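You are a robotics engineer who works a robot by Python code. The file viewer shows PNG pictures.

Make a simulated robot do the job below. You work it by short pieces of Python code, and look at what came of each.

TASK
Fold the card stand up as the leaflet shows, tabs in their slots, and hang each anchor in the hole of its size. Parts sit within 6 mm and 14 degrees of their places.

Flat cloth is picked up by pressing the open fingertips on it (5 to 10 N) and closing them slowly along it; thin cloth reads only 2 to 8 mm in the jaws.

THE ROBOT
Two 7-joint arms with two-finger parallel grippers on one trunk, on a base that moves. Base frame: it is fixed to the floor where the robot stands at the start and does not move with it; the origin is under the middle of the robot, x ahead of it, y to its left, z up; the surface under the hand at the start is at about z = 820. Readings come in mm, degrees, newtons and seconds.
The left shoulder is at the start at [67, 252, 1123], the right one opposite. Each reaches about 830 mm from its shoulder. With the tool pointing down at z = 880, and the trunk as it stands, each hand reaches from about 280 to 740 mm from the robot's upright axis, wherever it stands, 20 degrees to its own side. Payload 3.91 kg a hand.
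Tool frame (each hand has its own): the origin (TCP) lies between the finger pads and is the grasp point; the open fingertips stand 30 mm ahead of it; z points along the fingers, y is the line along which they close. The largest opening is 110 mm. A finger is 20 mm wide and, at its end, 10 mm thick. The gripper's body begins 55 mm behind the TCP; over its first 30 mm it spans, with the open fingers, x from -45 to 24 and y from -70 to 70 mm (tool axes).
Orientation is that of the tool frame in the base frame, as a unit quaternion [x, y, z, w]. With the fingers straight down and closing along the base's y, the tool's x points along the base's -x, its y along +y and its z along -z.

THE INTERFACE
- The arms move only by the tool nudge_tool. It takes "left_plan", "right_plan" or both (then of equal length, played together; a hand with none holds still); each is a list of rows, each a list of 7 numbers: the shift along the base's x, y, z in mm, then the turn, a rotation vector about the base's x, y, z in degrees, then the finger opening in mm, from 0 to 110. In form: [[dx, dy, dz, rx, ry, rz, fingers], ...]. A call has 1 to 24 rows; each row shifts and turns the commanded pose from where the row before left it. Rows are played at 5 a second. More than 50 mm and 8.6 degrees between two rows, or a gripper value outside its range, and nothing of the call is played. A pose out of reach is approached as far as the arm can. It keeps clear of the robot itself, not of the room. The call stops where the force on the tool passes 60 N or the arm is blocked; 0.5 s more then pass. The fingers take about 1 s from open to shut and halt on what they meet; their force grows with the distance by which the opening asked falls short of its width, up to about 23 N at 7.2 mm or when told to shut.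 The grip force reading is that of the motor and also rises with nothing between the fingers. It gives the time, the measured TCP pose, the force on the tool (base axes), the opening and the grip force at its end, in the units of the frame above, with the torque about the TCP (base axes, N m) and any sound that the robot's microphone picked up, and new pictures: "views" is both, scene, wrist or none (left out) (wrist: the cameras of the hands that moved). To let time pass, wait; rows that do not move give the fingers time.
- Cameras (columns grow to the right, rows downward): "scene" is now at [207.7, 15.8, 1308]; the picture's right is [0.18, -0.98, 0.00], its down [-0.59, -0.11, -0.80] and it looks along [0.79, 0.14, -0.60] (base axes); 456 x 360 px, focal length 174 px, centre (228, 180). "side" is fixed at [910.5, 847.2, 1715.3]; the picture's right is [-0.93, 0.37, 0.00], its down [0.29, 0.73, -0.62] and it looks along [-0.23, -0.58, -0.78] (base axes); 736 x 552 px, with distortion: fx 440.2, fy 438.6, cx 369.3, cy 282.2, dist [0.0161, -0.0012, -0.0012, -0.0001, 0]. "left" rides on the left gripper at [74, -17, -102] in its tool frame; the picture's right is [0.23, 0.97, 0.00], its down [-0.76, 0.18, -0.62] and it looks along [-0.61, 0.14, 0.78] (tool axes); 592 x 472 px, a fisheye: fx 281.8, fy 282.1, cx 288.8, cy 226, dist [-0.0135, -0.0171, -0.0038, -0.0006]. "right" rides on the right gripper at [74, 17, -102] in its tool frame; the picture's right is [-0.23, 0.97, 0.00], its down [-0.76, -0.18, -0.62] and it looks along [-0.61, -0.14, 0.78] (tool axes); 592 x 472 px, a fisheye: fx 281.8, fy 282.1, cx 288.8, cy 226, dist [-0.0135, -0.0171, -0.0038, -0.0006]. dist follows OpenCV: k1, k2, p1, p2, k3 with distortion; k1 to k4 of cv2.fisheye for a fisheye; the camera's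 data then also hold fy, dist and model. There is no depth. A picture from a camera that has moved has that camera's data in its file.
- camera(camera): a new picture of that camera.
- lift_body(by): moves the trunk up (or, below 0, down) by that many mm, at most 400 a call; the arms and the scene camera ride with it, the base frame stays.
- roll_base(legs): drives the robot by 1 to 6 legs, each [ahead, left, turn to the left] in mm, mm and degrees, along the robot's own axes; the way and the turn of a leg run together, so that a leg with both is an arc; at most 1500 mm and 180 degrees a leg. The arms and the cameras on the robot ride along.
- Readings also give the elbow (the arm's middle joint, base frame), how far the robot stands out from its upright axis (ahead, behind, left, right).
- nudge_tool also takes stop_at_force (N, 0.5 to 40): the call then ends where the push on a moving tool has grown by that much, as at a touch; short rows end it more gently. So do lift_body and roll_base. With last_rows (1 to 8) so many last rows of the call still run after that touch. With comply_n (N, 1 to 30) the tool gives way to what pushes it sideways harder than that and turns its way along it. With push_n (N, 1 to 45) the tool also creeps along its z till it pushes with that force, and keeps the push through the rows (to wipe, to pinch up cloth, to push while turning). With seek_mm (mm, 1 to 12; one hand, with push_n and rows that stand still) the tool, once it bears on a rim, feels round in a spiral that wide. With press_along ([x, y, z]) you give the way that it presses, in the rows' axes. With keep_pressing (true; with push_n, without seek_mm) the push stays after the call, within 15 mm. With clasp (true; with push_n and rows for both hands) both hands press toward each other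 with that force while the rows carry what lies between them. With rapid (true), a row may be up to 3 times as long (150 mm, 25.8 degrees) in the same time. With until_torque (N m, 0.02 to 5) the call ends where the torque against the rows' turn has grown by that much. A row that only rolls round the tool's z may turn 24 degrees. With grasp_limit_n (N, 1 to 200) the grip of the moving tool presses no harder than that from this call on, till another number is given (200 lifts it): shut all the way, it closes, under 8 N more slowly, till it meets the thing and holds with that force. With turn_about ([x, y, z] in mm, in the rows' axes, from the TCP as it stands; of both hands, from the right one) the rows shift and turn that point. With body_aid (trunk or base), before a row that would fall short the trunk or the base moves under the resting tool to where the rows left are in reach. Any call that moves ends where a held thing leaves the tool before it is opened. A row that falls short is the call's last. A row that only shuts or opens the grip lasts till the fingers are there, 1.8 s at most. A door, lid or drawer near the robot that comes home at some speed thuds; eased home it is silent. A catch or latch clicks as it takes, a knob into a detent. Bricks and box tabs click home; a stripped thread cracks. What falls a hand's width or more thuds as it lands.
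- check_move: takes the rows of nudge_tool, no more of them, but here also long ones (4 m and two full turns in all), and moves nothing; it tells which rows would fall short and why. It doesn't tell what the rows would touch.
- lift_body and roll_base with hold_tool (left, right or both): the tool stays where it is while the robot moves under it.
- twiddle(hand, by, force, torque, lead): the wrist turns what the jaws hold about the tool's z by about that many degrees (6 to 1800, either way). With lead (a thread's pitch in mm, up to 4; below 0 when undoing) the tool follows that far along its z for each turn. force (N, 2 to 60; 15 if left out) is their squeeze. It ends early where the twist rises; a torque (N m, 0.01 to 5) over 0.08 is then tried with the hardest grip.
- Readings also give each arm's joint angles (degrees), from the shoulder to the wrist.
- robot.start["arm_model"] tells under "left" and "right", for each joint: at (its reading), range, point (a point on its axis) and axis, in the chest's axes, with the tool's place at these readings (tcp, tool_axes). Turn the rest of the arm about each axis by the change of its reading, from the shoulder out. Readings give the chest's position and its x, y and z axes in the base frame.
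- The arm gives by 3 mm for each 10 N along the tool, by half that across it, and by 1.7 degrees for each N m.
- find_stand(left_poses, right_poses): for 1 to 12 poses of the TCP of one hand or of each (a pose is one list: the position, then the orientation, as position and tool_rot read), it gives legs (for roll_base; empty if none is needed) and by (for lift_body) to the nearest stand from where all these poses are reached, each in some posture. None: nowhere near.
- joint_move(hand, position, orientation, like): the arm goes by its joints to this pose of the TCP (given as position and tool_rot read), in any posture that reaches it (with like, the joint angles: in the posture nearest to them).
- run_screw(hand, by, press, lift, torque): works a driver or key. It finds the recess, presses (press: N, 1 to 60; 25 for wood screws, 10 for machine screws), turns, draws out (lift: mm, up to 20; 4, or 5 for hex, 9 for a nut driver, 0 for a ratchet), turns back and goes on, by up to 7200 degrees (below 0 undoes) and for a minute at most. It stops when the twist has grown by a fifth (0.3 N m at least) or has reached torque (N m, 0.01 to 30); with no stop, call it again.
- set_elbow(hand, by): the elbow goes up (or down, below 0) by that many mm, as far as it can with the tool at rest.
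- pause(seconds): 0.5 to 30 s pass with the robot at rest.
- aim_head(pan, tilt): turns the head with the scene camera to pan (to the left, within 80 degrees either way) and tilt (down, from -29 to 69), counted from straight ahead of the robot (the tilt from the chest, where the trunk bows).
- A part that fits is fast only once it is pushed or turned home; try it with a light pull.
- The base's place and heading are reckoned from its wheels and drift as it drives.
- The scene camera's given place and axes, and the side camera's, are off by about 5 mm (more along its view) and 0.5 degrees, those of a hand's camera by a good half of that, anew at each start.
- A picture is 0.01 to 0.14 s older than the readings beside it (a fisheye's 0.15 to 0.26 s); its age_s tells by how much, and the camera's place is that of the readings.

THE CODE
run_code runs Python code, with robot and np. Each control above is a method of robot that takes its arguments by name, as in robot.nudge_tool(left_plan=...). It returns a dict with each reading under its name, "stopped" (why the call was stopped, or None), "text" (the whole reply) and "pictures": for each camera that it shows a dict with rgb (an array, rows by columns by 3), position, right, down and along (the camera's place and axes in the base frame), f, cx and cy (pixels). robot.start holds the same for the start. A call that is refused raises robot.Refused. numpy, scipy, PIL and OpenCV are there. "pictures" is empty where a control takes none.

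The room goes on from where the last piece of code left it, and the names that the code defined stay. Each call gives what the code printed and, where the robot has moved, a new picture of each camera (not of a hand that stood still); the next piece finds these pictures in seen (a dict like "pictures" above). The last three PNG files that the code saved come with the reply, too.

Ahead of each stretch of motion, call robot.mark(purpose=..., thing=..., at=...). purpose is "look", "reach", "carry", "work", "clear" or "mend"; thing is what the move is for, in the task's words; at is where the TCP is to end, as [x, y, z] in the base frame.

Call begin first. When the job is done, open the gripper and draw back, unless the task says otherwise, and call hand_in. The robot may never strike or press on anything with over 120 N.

Request:
begin()

```text
The code runs in /workdir/runs/start0.
clock: 0.0
left_position: [471.5, 289.5, 1132.6]
left_tool_rot: [0.001, 1.0, 0.0, -0.001]
left_contact_force: [0.4, 0.3, 0.5]
left_moment: [0.0, -0.02, -0.01]
left_grip_width: 110.1
left_grasp_force: 0.0
left_joint angles: [-6.0, 134.7, 48.3, 101.6, 125.9, -87.1, 41.2]
left_elbow: [223.2, 470.8, 1321.0]
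right_position: [412.7, -129.4, 1152.3]
right_tool_rot: [0.0, 1.0, 0.0, 0.0]
right_contact_force: [0.4, -0.6, 0.1]
right_moment: [-0.01, -0.05, 0.02]
right_grip_width: 109.9
right_grasp_force: 0.1
right_joint angles: [130.4, 30.7, -65.4, 107.7, -68.6, 115.2, -95.7]
right_elbow: [358.7, -396.8, 1201.6]
trunk travel left (down, up): [-387.0, 127.0]
robot x, y, heading: [-1.2, -1.7, 0.0]
stands out: [523.0, 296.0, 554.0, 470.0]
chest position: [49.2, 0.2, 1132.2]
chest axes: [[0.8834, 0.0, -0.4686], [0.0, 1.0, 0.0], [0.4686, 0.0, 0.8834]]
head pan, tilt: [10.1, 37.0]
at 0 s; pictures: scene, right, left, side
```

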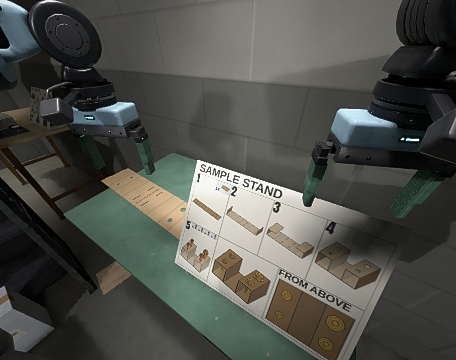

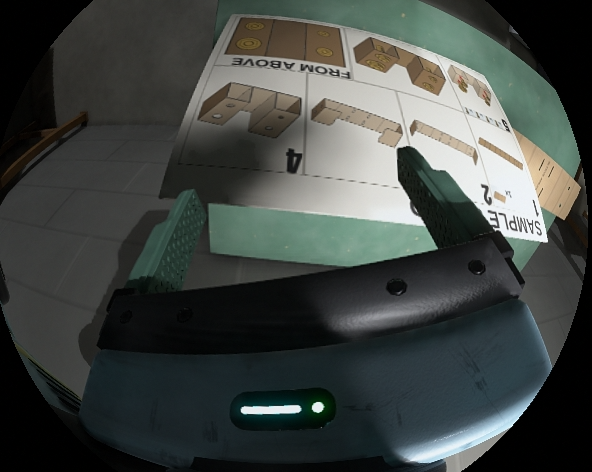

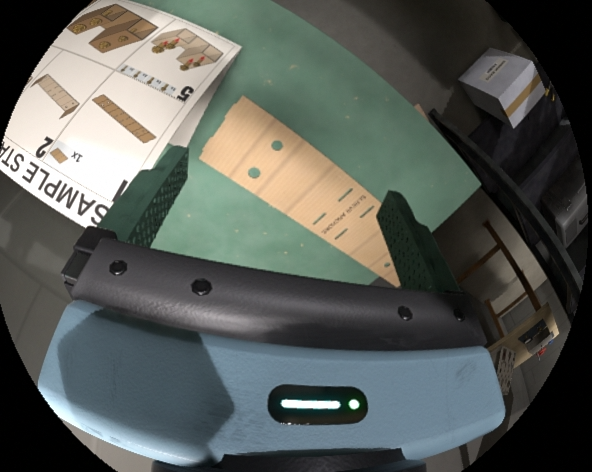

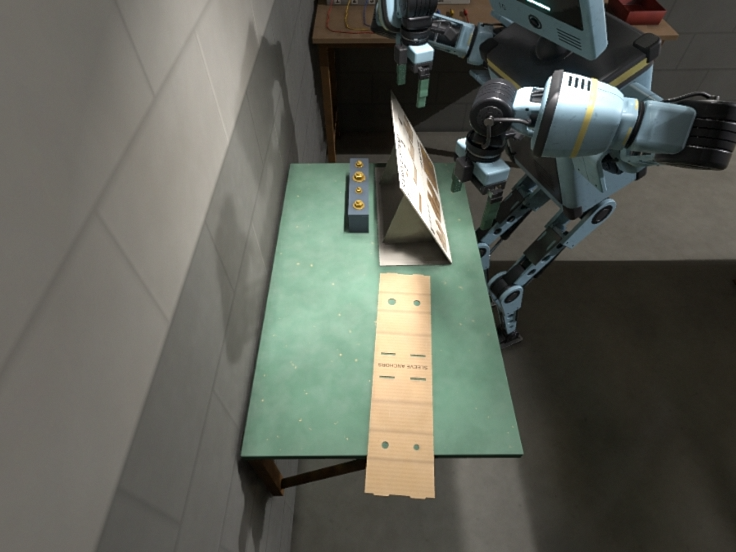

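```python
from PIL import Image
import cv2, os
print(os.getcwd())
S=robot.start
print(S.keys())
for k,p in S['pictures'].items():
    print(k,{a:b for a,b in p.items() if a!='rgb'})
def crop(p,box,s,name):
    rgb=p['rgb'] if isinstance(p,dict) else p
    im=Image.fromarray(np.asarray(rgb).astype(np.uint8)).crop(box)
    im=im.resize((int(im.width*s),int(im.height*s)),Image.LANCZOS); im.save(name)
crop(S['pictures']['scene'],(160,150,410,360),5,'a.png')
crop(S['pictures']['right'],(160,0,560,240),3.5,'b.png')
crop(S['pictures']['side'],(230,80,540,520),2.8,'c.png')
print(S['arm_model'])
```

```text
/workdir/runs/start0
dict_keys(['stopped', 'text', 'clock', 'left_position', 'left_tool_rot', 'left_contact_force', 'left_moment', 'left_grip_width', 'left_grasp_force', 'left_joint angles', 'left_elbow', 'right_position', 'right_tool_rot', 'right_contact_force', 'right_moment', 'right_grip_width', 'right_grasp_force', 'right_joint angles', 'right_elbow', 'trunk travel left (down, up)', 'robot x, y, heading', 'stands out', 'chest position', 'chest axes', 'head pan, tilt', 'pictures', 'arm_model'])
scene {'position': array([ 207.7,   15.8, 1308. ]), 'right': array([ 0.1758, -0.9844,  0.    ]), 'down': array([-0.5926, -0.1059, -0.7985]), 'along': array([ 0.7861,  0.1404, -0.6019]), 'f': 174.1, 'cx': 228.0, 'cy': 180.0, 'age_s': 0.03}
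right {'position': array([ 338.9, -113. , 1255. ]), 'right': array([2.275e-01, 9.738e-01, 6.000e-04]), 'down': array([ 0.7608, -0.1781,  0.6241]), 'along': array([ 0.6078, -0.1416, -0.7813]), 'f': 281.8, 'cx': 288.8, 'cy': 226.0, 'fy': 282.1, 'dist': array([-0.0135, -0.0171, -0.0038, -0.0006]), 'model': 'fisheye', 'age_s': 0.242}
left {'position': array([ 396.9,  272.4, 1233.7]), 'right': array([-0.2271,  0.9739,  0.0018]), 'down': array([0.7618, 0.1765, 0.6233]), 'along': array([ 0.6066,  0.1429, -0.782 ]), 'f': 281.8, 'cx': 288.8, 'cy': 226.0, 'fy': 282.1, 'dist': array([-0.0135, -0.0171, -0.0038, -0.0006]), 'model': 'fisheye', 'age_s': 0.234}
side {'position': array([ 910.5,  847.2, 1715.3]), 'right': array([-0.9307,  0.3659,  0.    ]), 'down': array([ 0.2866,  0.7291, -0.6214]), 'along': array([-0.2274, -0.5784, -0.7835]), 'f': 440.2, 'cx': 369.3, 'cy': 282.2, 'fy': 438.6, 'dist': array([ 0.0161, -0.0012, -0.0012, -0.0001,  0.    ]), 'model': 'radial', 'age_s': 0.065}
{'left': {'at': [-6.01, 134.73, 48.33, 101.6, 125.88, -87.11, 41.24], 'range': [[-66.0, 170.0], [-23.0, 147.0], [-147.0, 147.0], [2.0, 144.0], [-164.0, 164.0], [-115.0, 115.0], [-172.0, 172.0]], 'point': [[20.0, 182.0, 0.0], [20.0, 252.0, 0.0], [27.4, 322.9, 69.9], [66.1, 472.6, 246.7], [140.1, 425.7, 300.3], [283.7, 288.3, 364.6], [309.5, 288.3, 316.0]], 'axis': [[0.0, -1.0, 0.0], [0.9945, 0.0, -0.1048], [-0.0738, -0.7104, -0.7], [0.6934, 0.468, -0.548], [-0.6874, 0.6578, -0.308], [-0.5816, -0.7524, -0.309], [-0.4691, -0.0001, 0.8832]], 'slides': [False, False, False, False, False, False, False], 'tcp': [372.8, 288.3, 196.8], 'tool_axes': [[-0.8832, -0.0007, -0.4691], [-0.0007, 1.0, -0.0002], [0.4691, 0.0001, -0.8832]]}, 'right': {'at': [130.44, 30.66, -65.44, 107.69, -68.57, 115.16, -95.69], 'range':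 [[-66.0, 170.0], [-23.0, 147.0], [-147.0, 147.0], [2.0, 144.0], [-164.0, 164.0], [-115.0, 115.0], [-172.0, 172.0]], 'point': [[20.0, -182.0, 0.0], [20.0, -252.0, 0.0], [85.4, -302.9, 55.7], [240.4, -398.2, 204.2], [248.1, -317.2, 266.9], [223.2, -129.1, 354.3], [249.0, -129.1, 305.8]], 'axis': [[0.0, -1.0, 0.0], [0.6486, 0.0, -0.7611], [0.6547, -0.5099, 0.558], [-0.7513, -0.3575, 0.5548], [-0.1195, 0.9003, 0.4185], [-0.8787, 0.1003, -0.4667], [0.4691, 0.0005, -0.8831]], 'slides': [False, False, False, False, False, False, False], 'tcp': [312.3, -129.0, 186.5], 'tool_axes': [[-0.8831, 0.0012, -0.4691], [0.0008, 1.0, 0.001], [0.4691, 0.0005, -0.8831]]}}
at 0 s; pictures: a.png, b.png, c.png
```

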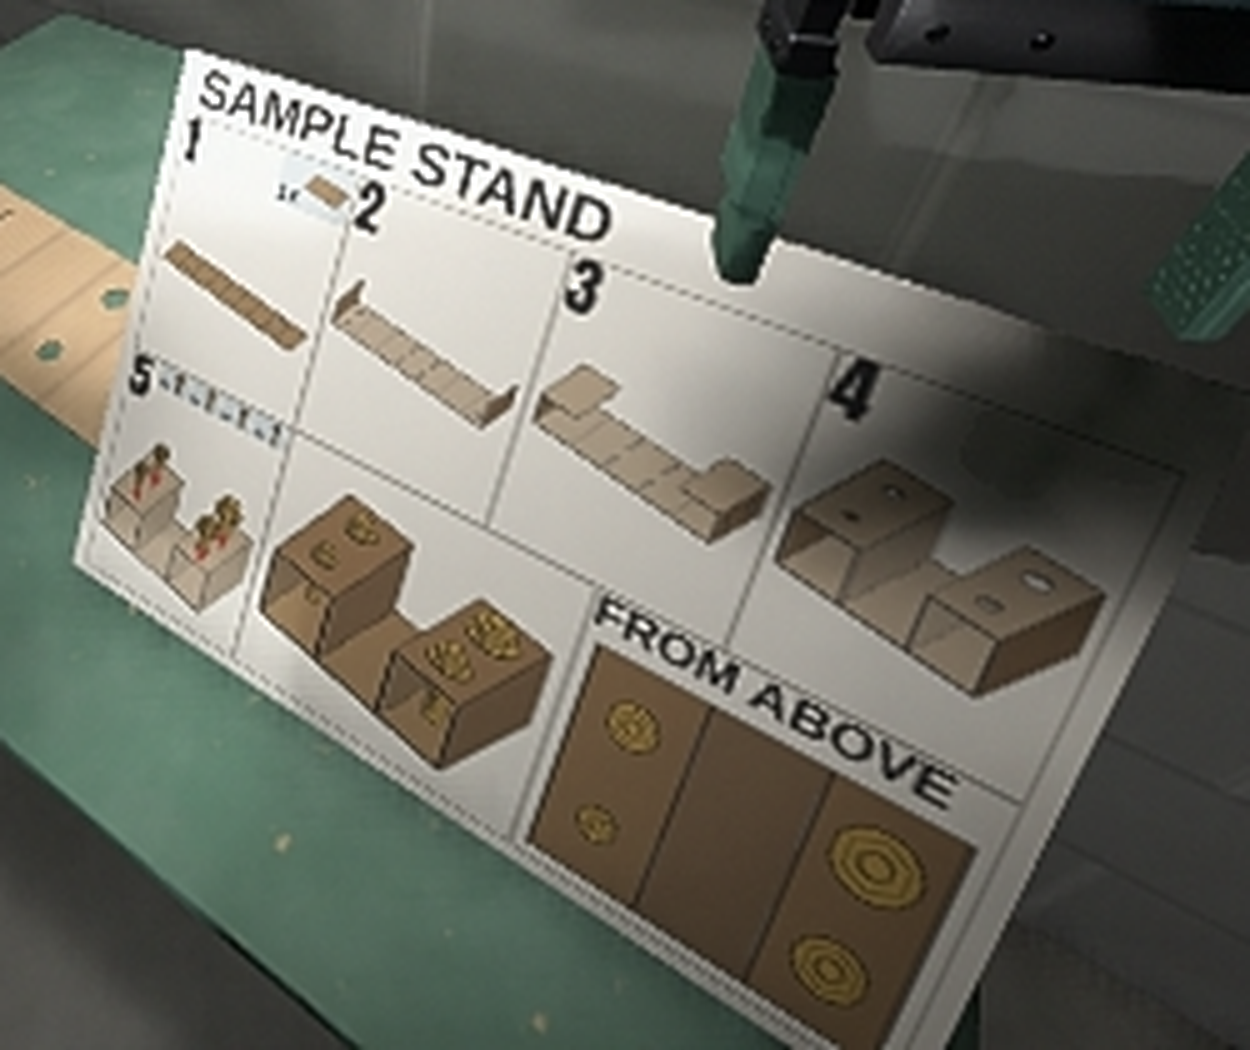

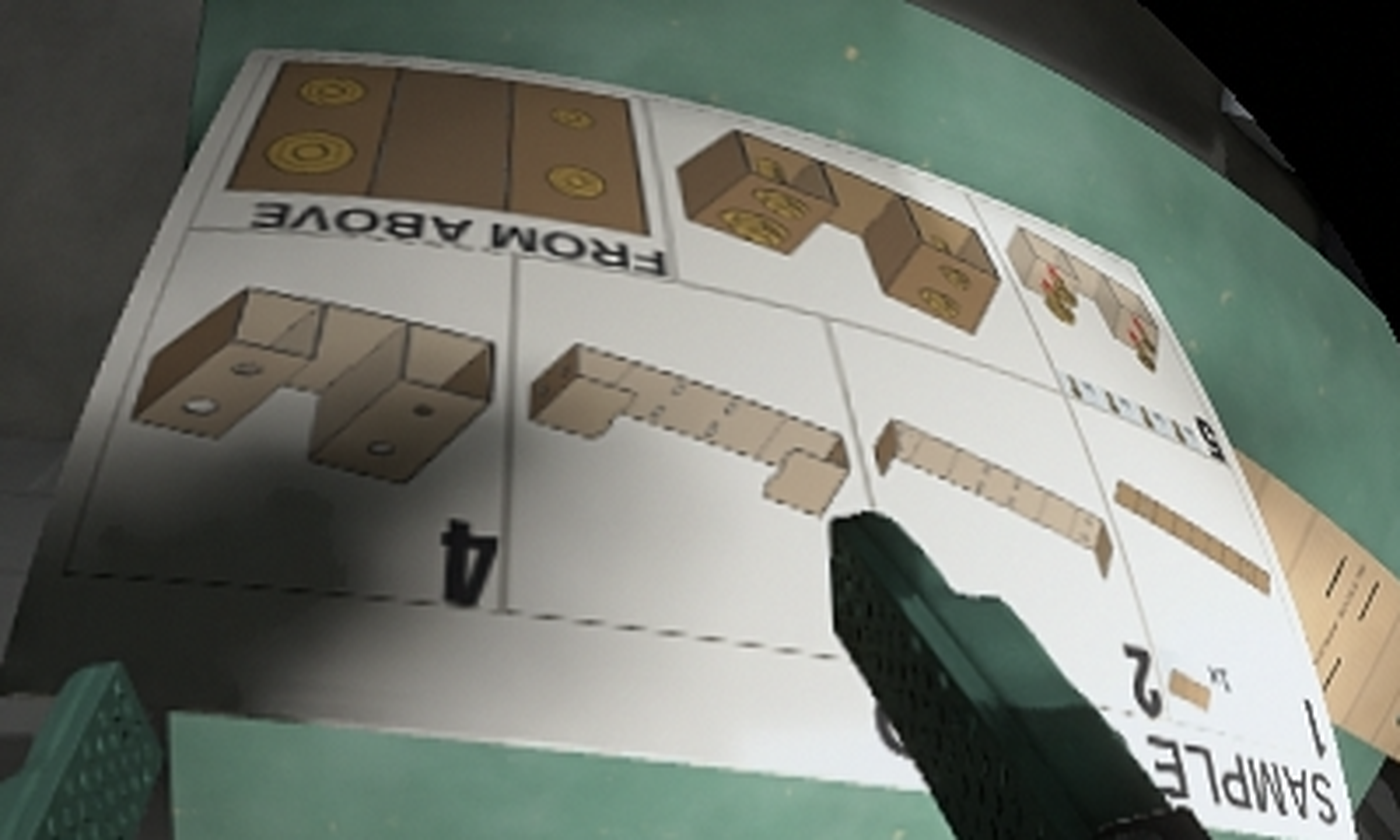

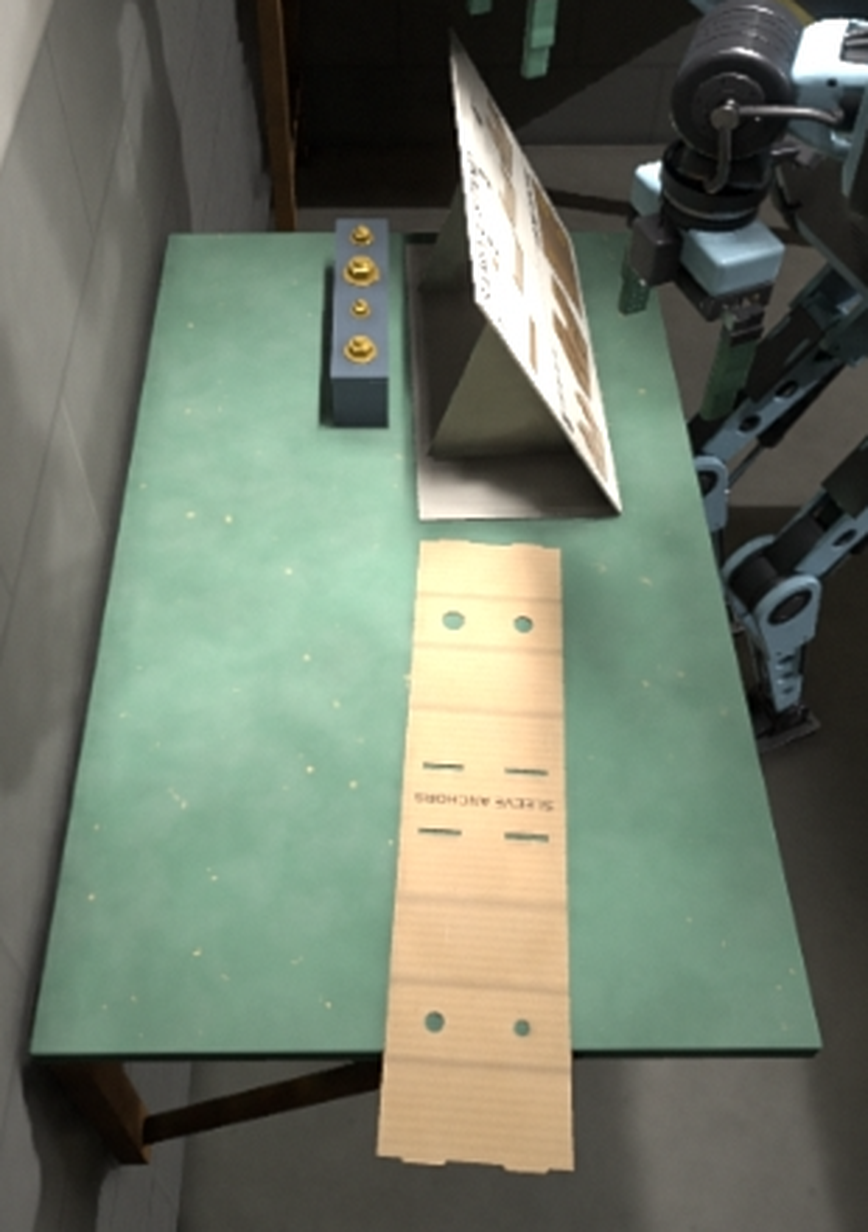

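```python
from scipy.spatial.transform import Rotation as Rot
from scipy.optimize import least_squares
np.set_printoptions(precision=2,suppress=True,linewidth=150)
def Rc(p): return np.array([p['right'],p['down'],p['along']],float)
def proj(p,X):
    X=np.asarray(X,float); sh=X.shape[:-1]
    c=(X.reshape(-1,3)-np.array(p['position']))@Rc(p).T
    fx=p['f']; fy=p.get('fy',fx); m=p.get('model')
    if m=='fisheye':
        r=np.hypot(c[:,0],c[:,1]); th=np.arctan2(r,c[:,2]); k=p['dist']
        td=th*(1+k[0]*th**2+k[1]*th**4+k[2]*th**6+k[3]*th**8)
        td=np.where(th>1.35,99,td)
        x=c[:,0]/np.maximum(r,1e-9)*td; y=c[:,1]/np.maximum(r,1e-9)*td
    else:
        z=np.where(c[:,2]>1,c[:,2],1e-3)
        x=c[:,0]/z; y=c[:,1]/z
        if m=='radial':
            k1,k2,p1,p2,k3=p['dist']; r2=x*x+y*y; f=1+k1*r2+k2*r2**2+k3*r2**3
            x,y=x*f+2*p1*x*y+p2*(r2+2*x*x), y*f+p1*(r2+2*y*y)+2*p2*x*y
    return np.stack([fx*x+p['cx'],fy*y+p['cy']],-1).reshape(sh+(2,))
def ray(p,uv):
    fx=p['f']; fy=p.get('fy',fx); m=p.get('model')
    x=(uv[0]-p['cx'])/fx; y=(uv[1]-p['cy'])/fy
    if m=='fisheye':
        td=np.hypot(x,y); th=td; k=p['dist']
        for i in range(50): th=td/(1+k[0]*th**2+k[1]*th**4+k[2]*th**6+k[3]*th**8)
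        d=np.array([x/td*np.sin(th),y/td*np.sin(th),np.cos(th)])
    else:
        if m=='radial':
            K=np.array([[fx,0,p['cx']],[0,fy,p['cy']],[0,0,1]])
            x,y=cv2.undistortPoints(np.array([[uv]],float),K,np.array(p['dist']))[0,0]
        d=np.array([x,y,1.])
    d=d@Rc(p); return d/np.linalg.norm(d)
def onz(p,uv,z):
    d=ray(p,uv); o=np.array(p['position']); return o+d*(z-o[2])/d[2]
def tri(*obs):
    A=np.zeros((3,3)); b=np.zeros(3)
    for p,uv in obs:
        d=ray(p,uv); M=np.eye(3)-np.outer(d,d); A+=M; b+=M@np.array(p['position'])
    X=np.linalg.solve(A,b)
    return X,[round(float(np.linalg.norm(proj(p,X)-uv)),1) for p,uv in obs]
def ortho(p,O,ex,ey,w,h,s):
    i,j=np.meshgrid(np.arange(int(w*s))/s,np.arange(int(h*s))/s)
    X=np.array(O)+i[...,None]*np.array(ex)+j[...,None]*np.array(ey)
    uv=proj(p,X).astype(np.float32)
    return cv2.remap(np.asarray(p['rgb']).astype(np.uint8),uv[...,0],uv[...,1],cv2.INTER_CUBIC)
def avgcam(name,n=6):
    ps=[robot.camera(camera=name)['pictures'][name] for i in range(n)]
    p=dict(ps[-1]); p['rgb']=np.mean([q['rgb'].astype(float) for q in ps],0).round().astype(np.uint8); return p
P0={k:avgcam(k) for k in ['scene','side','left','right']}
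sd=P0['side']
for n,uv in dict(t1=(290,163.5),t2=(241.5,455.5),t3=(523,453.5),c1=(380,273.5),c2=(430.5,276),c3=(435,498),c4=(364.5,492.5)).items(): print(n,onz(sd,uv,820))
ims=[ortho(P0[k],[1100,900,820],[0,-1,0],[-1,0,0],1300,1000,1.0) for k in ['side','scene','left']]
for im,n in zip(ims,'abc'): Image.fromarray(im).save(n+'.png')
```

```text
t1 [ 710.61 -375.39  820.  ]
t2 [1045.42  501.74  820.  ]
t3 [526.7  701.42 820.  ]
c1 [613.64 169.24 820.  ]
c2 [493.55 225.67 820.  ]
c3 [725.25 710.64 820.  ]
c4 [844.12 653.83 820.  ]
at 0 s; pictures: a.png, b.png, c.png
```

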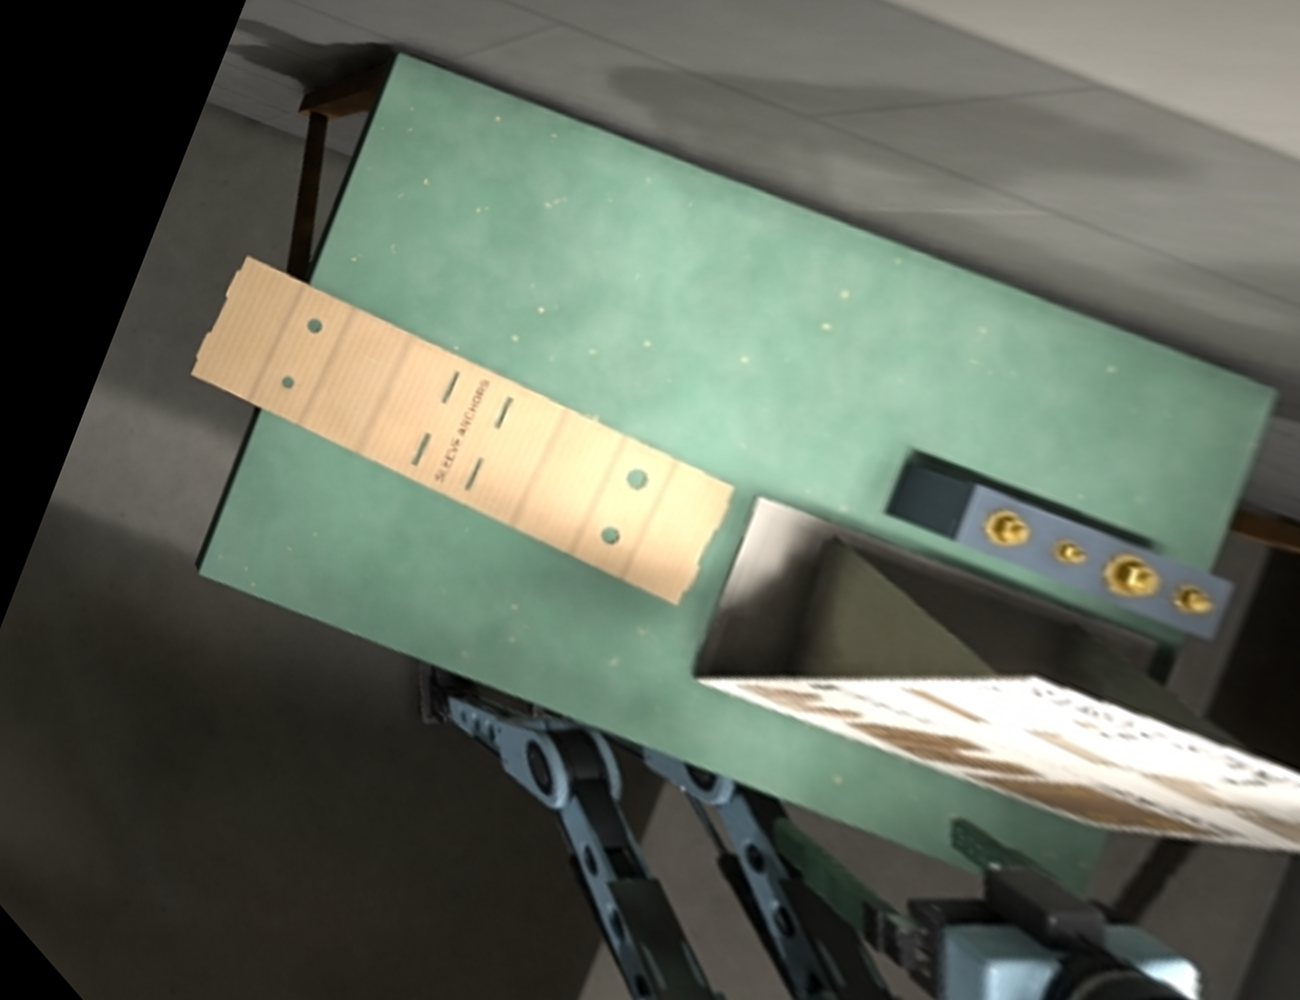

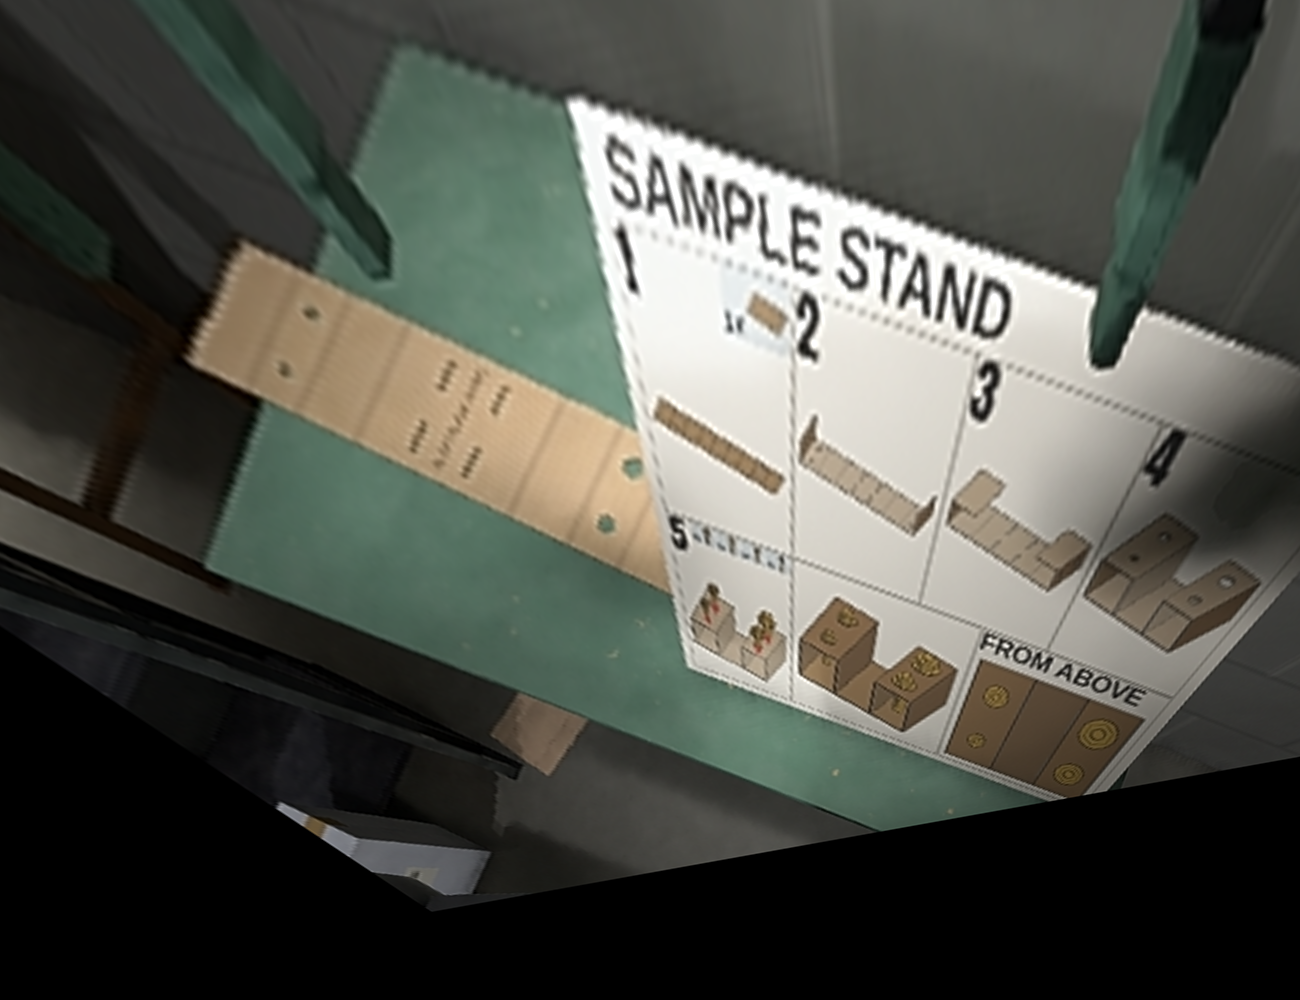

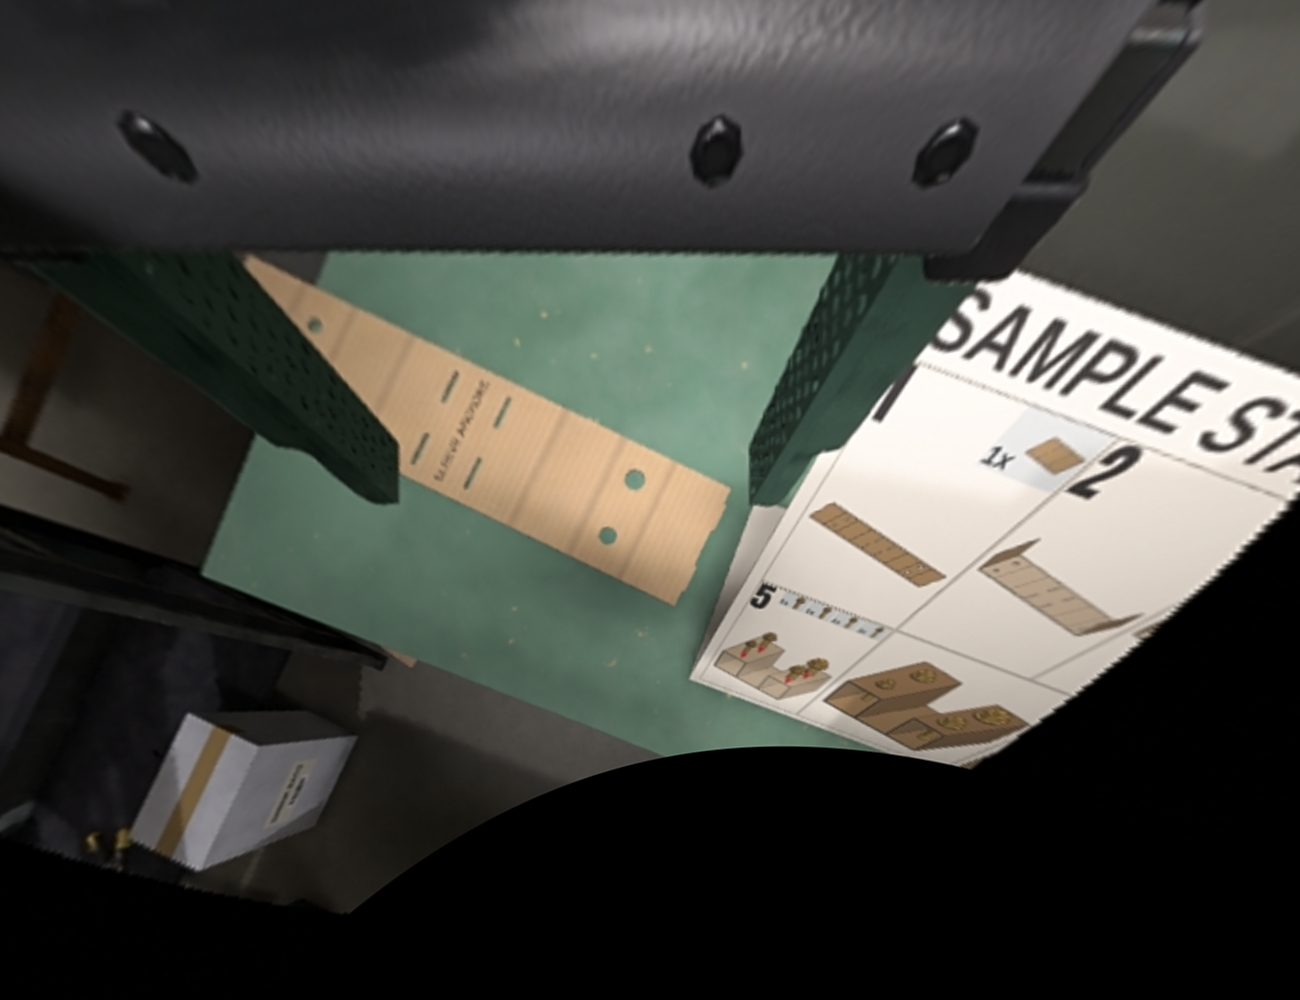

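```python
c1,c2,c3,c4=[np.array(a) for a in ([613.6,167],[495,221.5],[726,709],[844.5,653.5])]
C0=np.r_[(c1+c2+c3+c4)/4,820]
u=np.r_[(c3+c4-c1-c2),0]; u/=np.linalg.norm(u); v=np.array([u[1],-u[0],0])
print(C0,u,v,np.degrees(np.arctan2(v[1],v[0])))
from PIL import ImageDraw
def cardview(p,C,u,v,z=822,W=600,H=180,s=2.6,grid=True):
    O=np.array([C[0],C[1],z])+u*W/2+v*H/2
    im=Image.fromarray(ortho(p,O,-u,-v,W,H,s)); d=ImageDraw.Draw(im)
    if grid:
      for a in range(-int(W/2)//10*10,int(W/2),10):
        x=(W/2-a)*s; d.line([x,0,x,14 if a%50==0 else 6],fill='red')
        if a%50==0: d.text((x+2,14),str(a),fill='red')
      for a in range(-int(H/2)//10*10,int(H/2),10):
        y=(H/2-a)*s; d.line([0,y,14 if a%50==0 else 6,y],fill='red')
        if a%50==0: d.text((16,y-4),str(a),fill='red')
    return np.array(im)
Image.fromarray(np.vstack([cardview(P0[k],C0,u,v) for k in ['side','left']])).save('a.png')
# leaflet plane
BL=tri((sd,(452,263)),(P0['left'],(241.5,46.5)),(P0['scene'],(175,262.5)));print(BL)
TL=tri((sd,(399.5,187)),(P0['scene'],(197,160)),(P0['right'],(547,241.5)));print(TL)
TR=tri((sd,(390.8,90)),(P0['right'],(159,198)));print(TR)
bl,tl,tr=BL[0],TL[0],TR[0]
ex=(tr-tl)/np.linalg.norm(tr-tl); ey=(bl-tl)/np.linalg.norm(bl-tl); print(np.linalg.norm(tr-tl),np.linalg.norm(bl-tl))
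Image.fromarray(ortho(P0['right'],tl-ex*10-ey*10,ex,ey,520,360,3)).save('b.png')
Image.fromarray(ortho(P0['left'],tl-ex*10-ey*10,ex,ey,400,360,3.4)).save('c.png')
```

```text
[669.77 437.75 820.  ] [0.43 0.9  0.  ] [ 0.9  -0.43  0.  ] -25.37171028344326
(array([424.56, 210.05, 827.18]), [0.6, 2.9, 2.2])
(array([ 566.72,  159.14, 1086.6 ]), [0.8, 0.5, 1.3])
(array([ 421.13, -234.73, 1084.76]), [0.2, 0.6])
419.92083056808394 300.16595574316256
at 0 s; pictures: a.png, b.png, c.png
```

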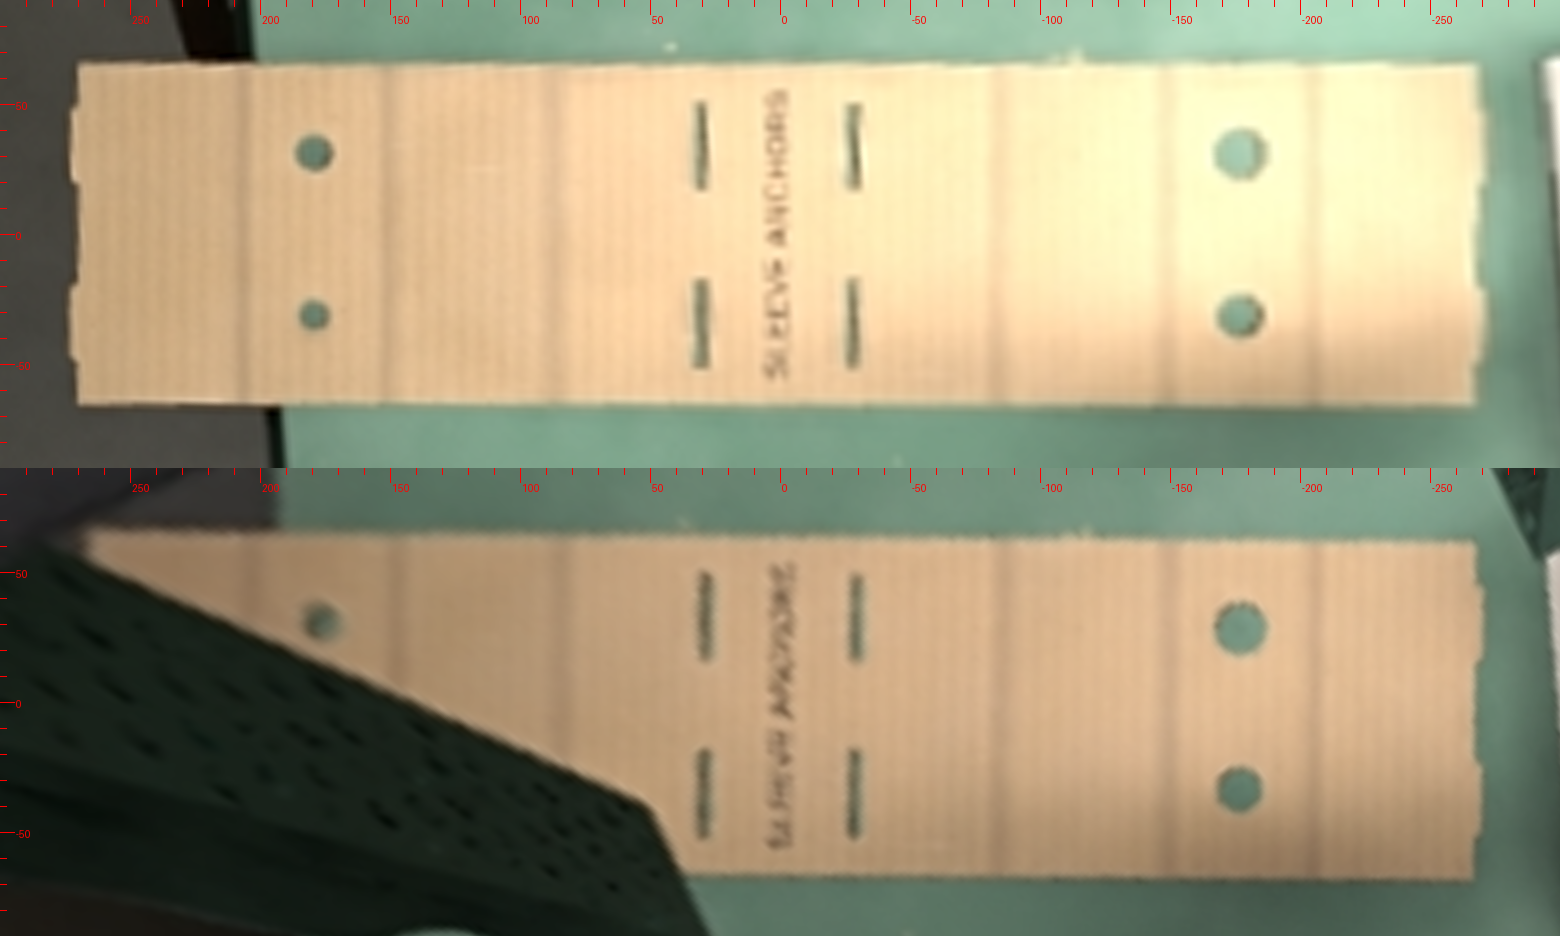

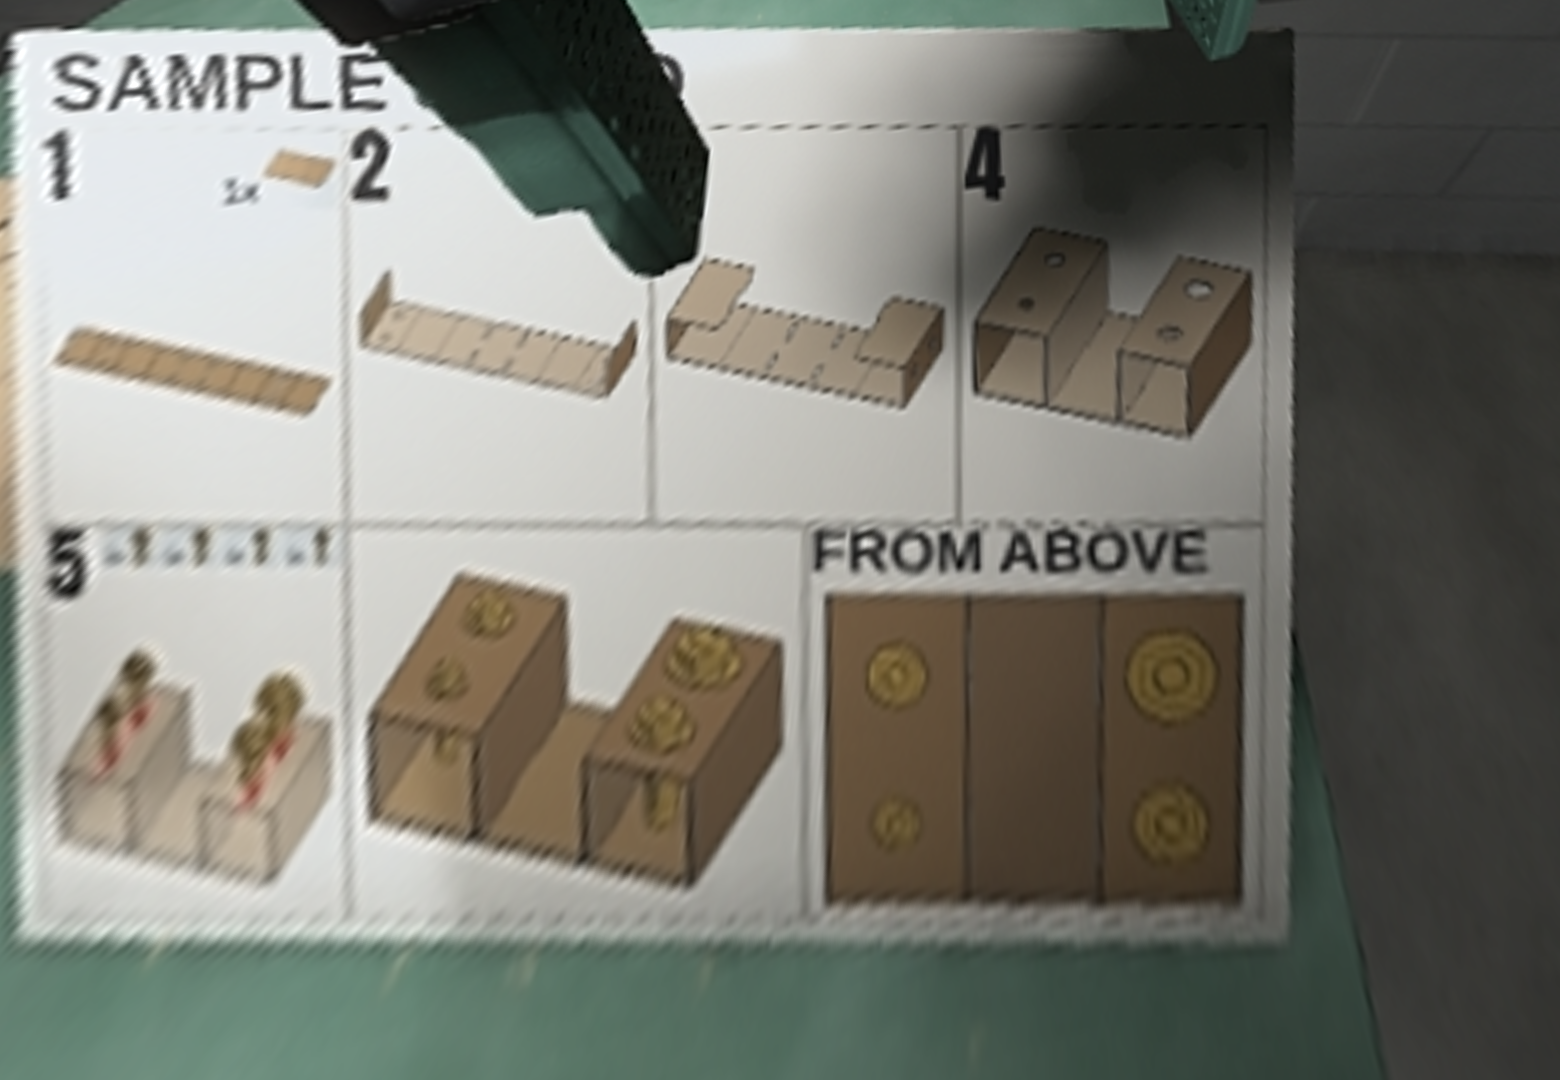

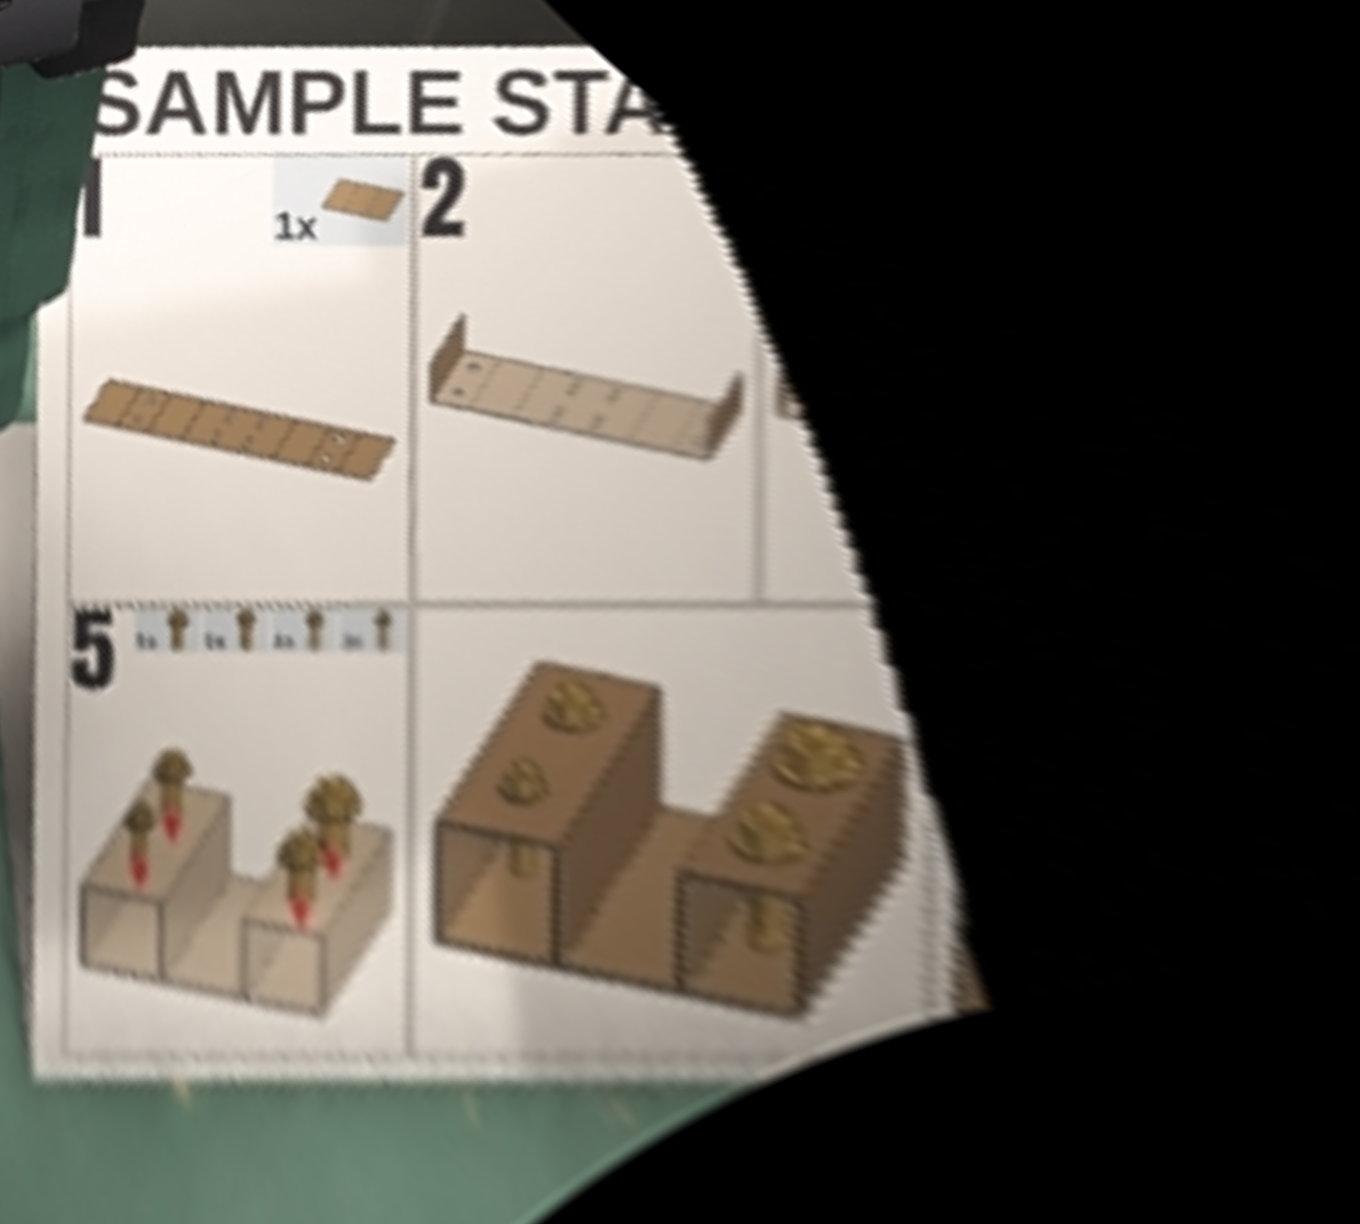

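```python
AM=S['arm_model']
def fk_chest(h,q):
    m=AM[h]; R=np.eye(3); t=np.zeros(3); pts=[]
    for i in range(7):
        p=np.array(m['point'][i]); ax=np.array(m['axis'][i]); ax=ax/np.linalg.norm(ax)
        pts.append(R@p+t)
        Ri=Rot.from_rotvec(ax*np.radians(q[i]-m['at'][i])).as_matrix()
        t=R@(p-Ri@p)+t; R=R@Ri
    return R@np.array(m['tcp'])+t, R@np.array(m['tool_axes']).T, np.array(pts)
def fk(h,q,st):
    A=np.array(st['chest axes']).T; c=np.array(st['chest position'])
    p,R,pts=fk_chest(h,q); return A@p+c,A@R,pts@A.T+c
for h in ['left','right']:
    print(fk(h,S[h+'_joint angles'],S)); print(fk_chest(h,[0]*7))
T0=np.array([526.7,701.4,820]); ta=np.array([518.7,-199.7,0]); ta/=np.linalg.norm(ta); tb=np.array([-ta[1],ta[0],0]); ez=np.array([0,0,1.])
def T(a,b,z): return np.r_[(T0+a*ta+b*tb)[:2],z]
def toT(X): d=np.array(X)-T0; return np.array([d@ta,d@tb,X[2]])
ims=[ortho(P0[k],T(800,1200,0),-tb,-ta,2800,2200,0.28) for k in ['side','scene','left','right']]
Image.fromarray(np.vstack([np.hstack(ims[:2]),np.hstack(ims[2:])])).save('a.png')
crop(P0['side'],(370,0,736,360),3.6,'b.png')
crop(P0['scene'],(0,0,456,360),3,'c.png')
r=robot.check_move(left_plan=[[50,0,-200,0,-90,0,40]]); print(r)
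```

```text
(array([ 470.71,  288.67, 1131.27]), array([[-1., -0.,  0.],
       [-0.,  1., -0.],
       [-0., -0., -1.]]), array([[  66.87,  182.2 , 1122.83],
       [  66.87,  252.2 , 1122.83],
       [ 106.13,  323.14, 1181.09],
       [ 223.1 ,  472.94, 1319.08],
       [ 313.62,  426.1 , 1331.75],
       [ 470.69,  288.79, 1321.26],
       [ 470.69,  288.75, 1266.23]]))
(array([  19.84,  252.11, -829.88]), array([[-1.,  0., -0.],
       [ 0.,  1.,  0.],
       [ 0.,  0., -1.]]), array([[  20.  ,  182.  ,    0.  ],
       [  20.  ,  252.  ,    0.  ],
       [  20.02,  252.04,  -99.84],
       [  50.02,  252.06, -332.79],
       [  19.99,  252.09, -431.01],
       [  19.91,  252.12, -639.89],
       [  19.89,  252.11, -694.92]]))
(array([ 412.6 , -129.15, 1150.57]), array([[-1.,  0.,  0.],
       [ 0.,  1.,  0.],
       [-0.,  0., -1.]]), array([[  66.87, -181.8 , 1122.83],
       [  66.87, -251.8 , 1122.83],
       [ 150.72, -302.76, 1141.32],
       [ 357.2 , -398.22, 1199.73],
       [ 393.43, -317.27, 1251.56],
       [ 412.49, -129.23, 1340.55],
       [ 412.57, -129.24, 1285.62]]))
(array([  19.98, -251.93, -829.92]), array([[-1., -0., -0.],
       [ 0.,  1., -0.],
       [ 0., -0., -1.]]), array([[  20.  , -182.  ,    0.  ],
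       [  20.  , -252.  ,    0.  ],
       [  19.97, -251.98,  -99.85],
       [  49.98, -251.97, -332.79],
       [  19.98, -252.01, -431.03],
       [  20.02, -251.99, -639.93],
       [  20.05, -251.96, -694.87]]))
{'stopped': None, 'text': 'every row is in reach', 'every row is in reach': '', 'pictures': {}}
at 0 s; pictures: scene, side, a.png, b.png, c.png
```

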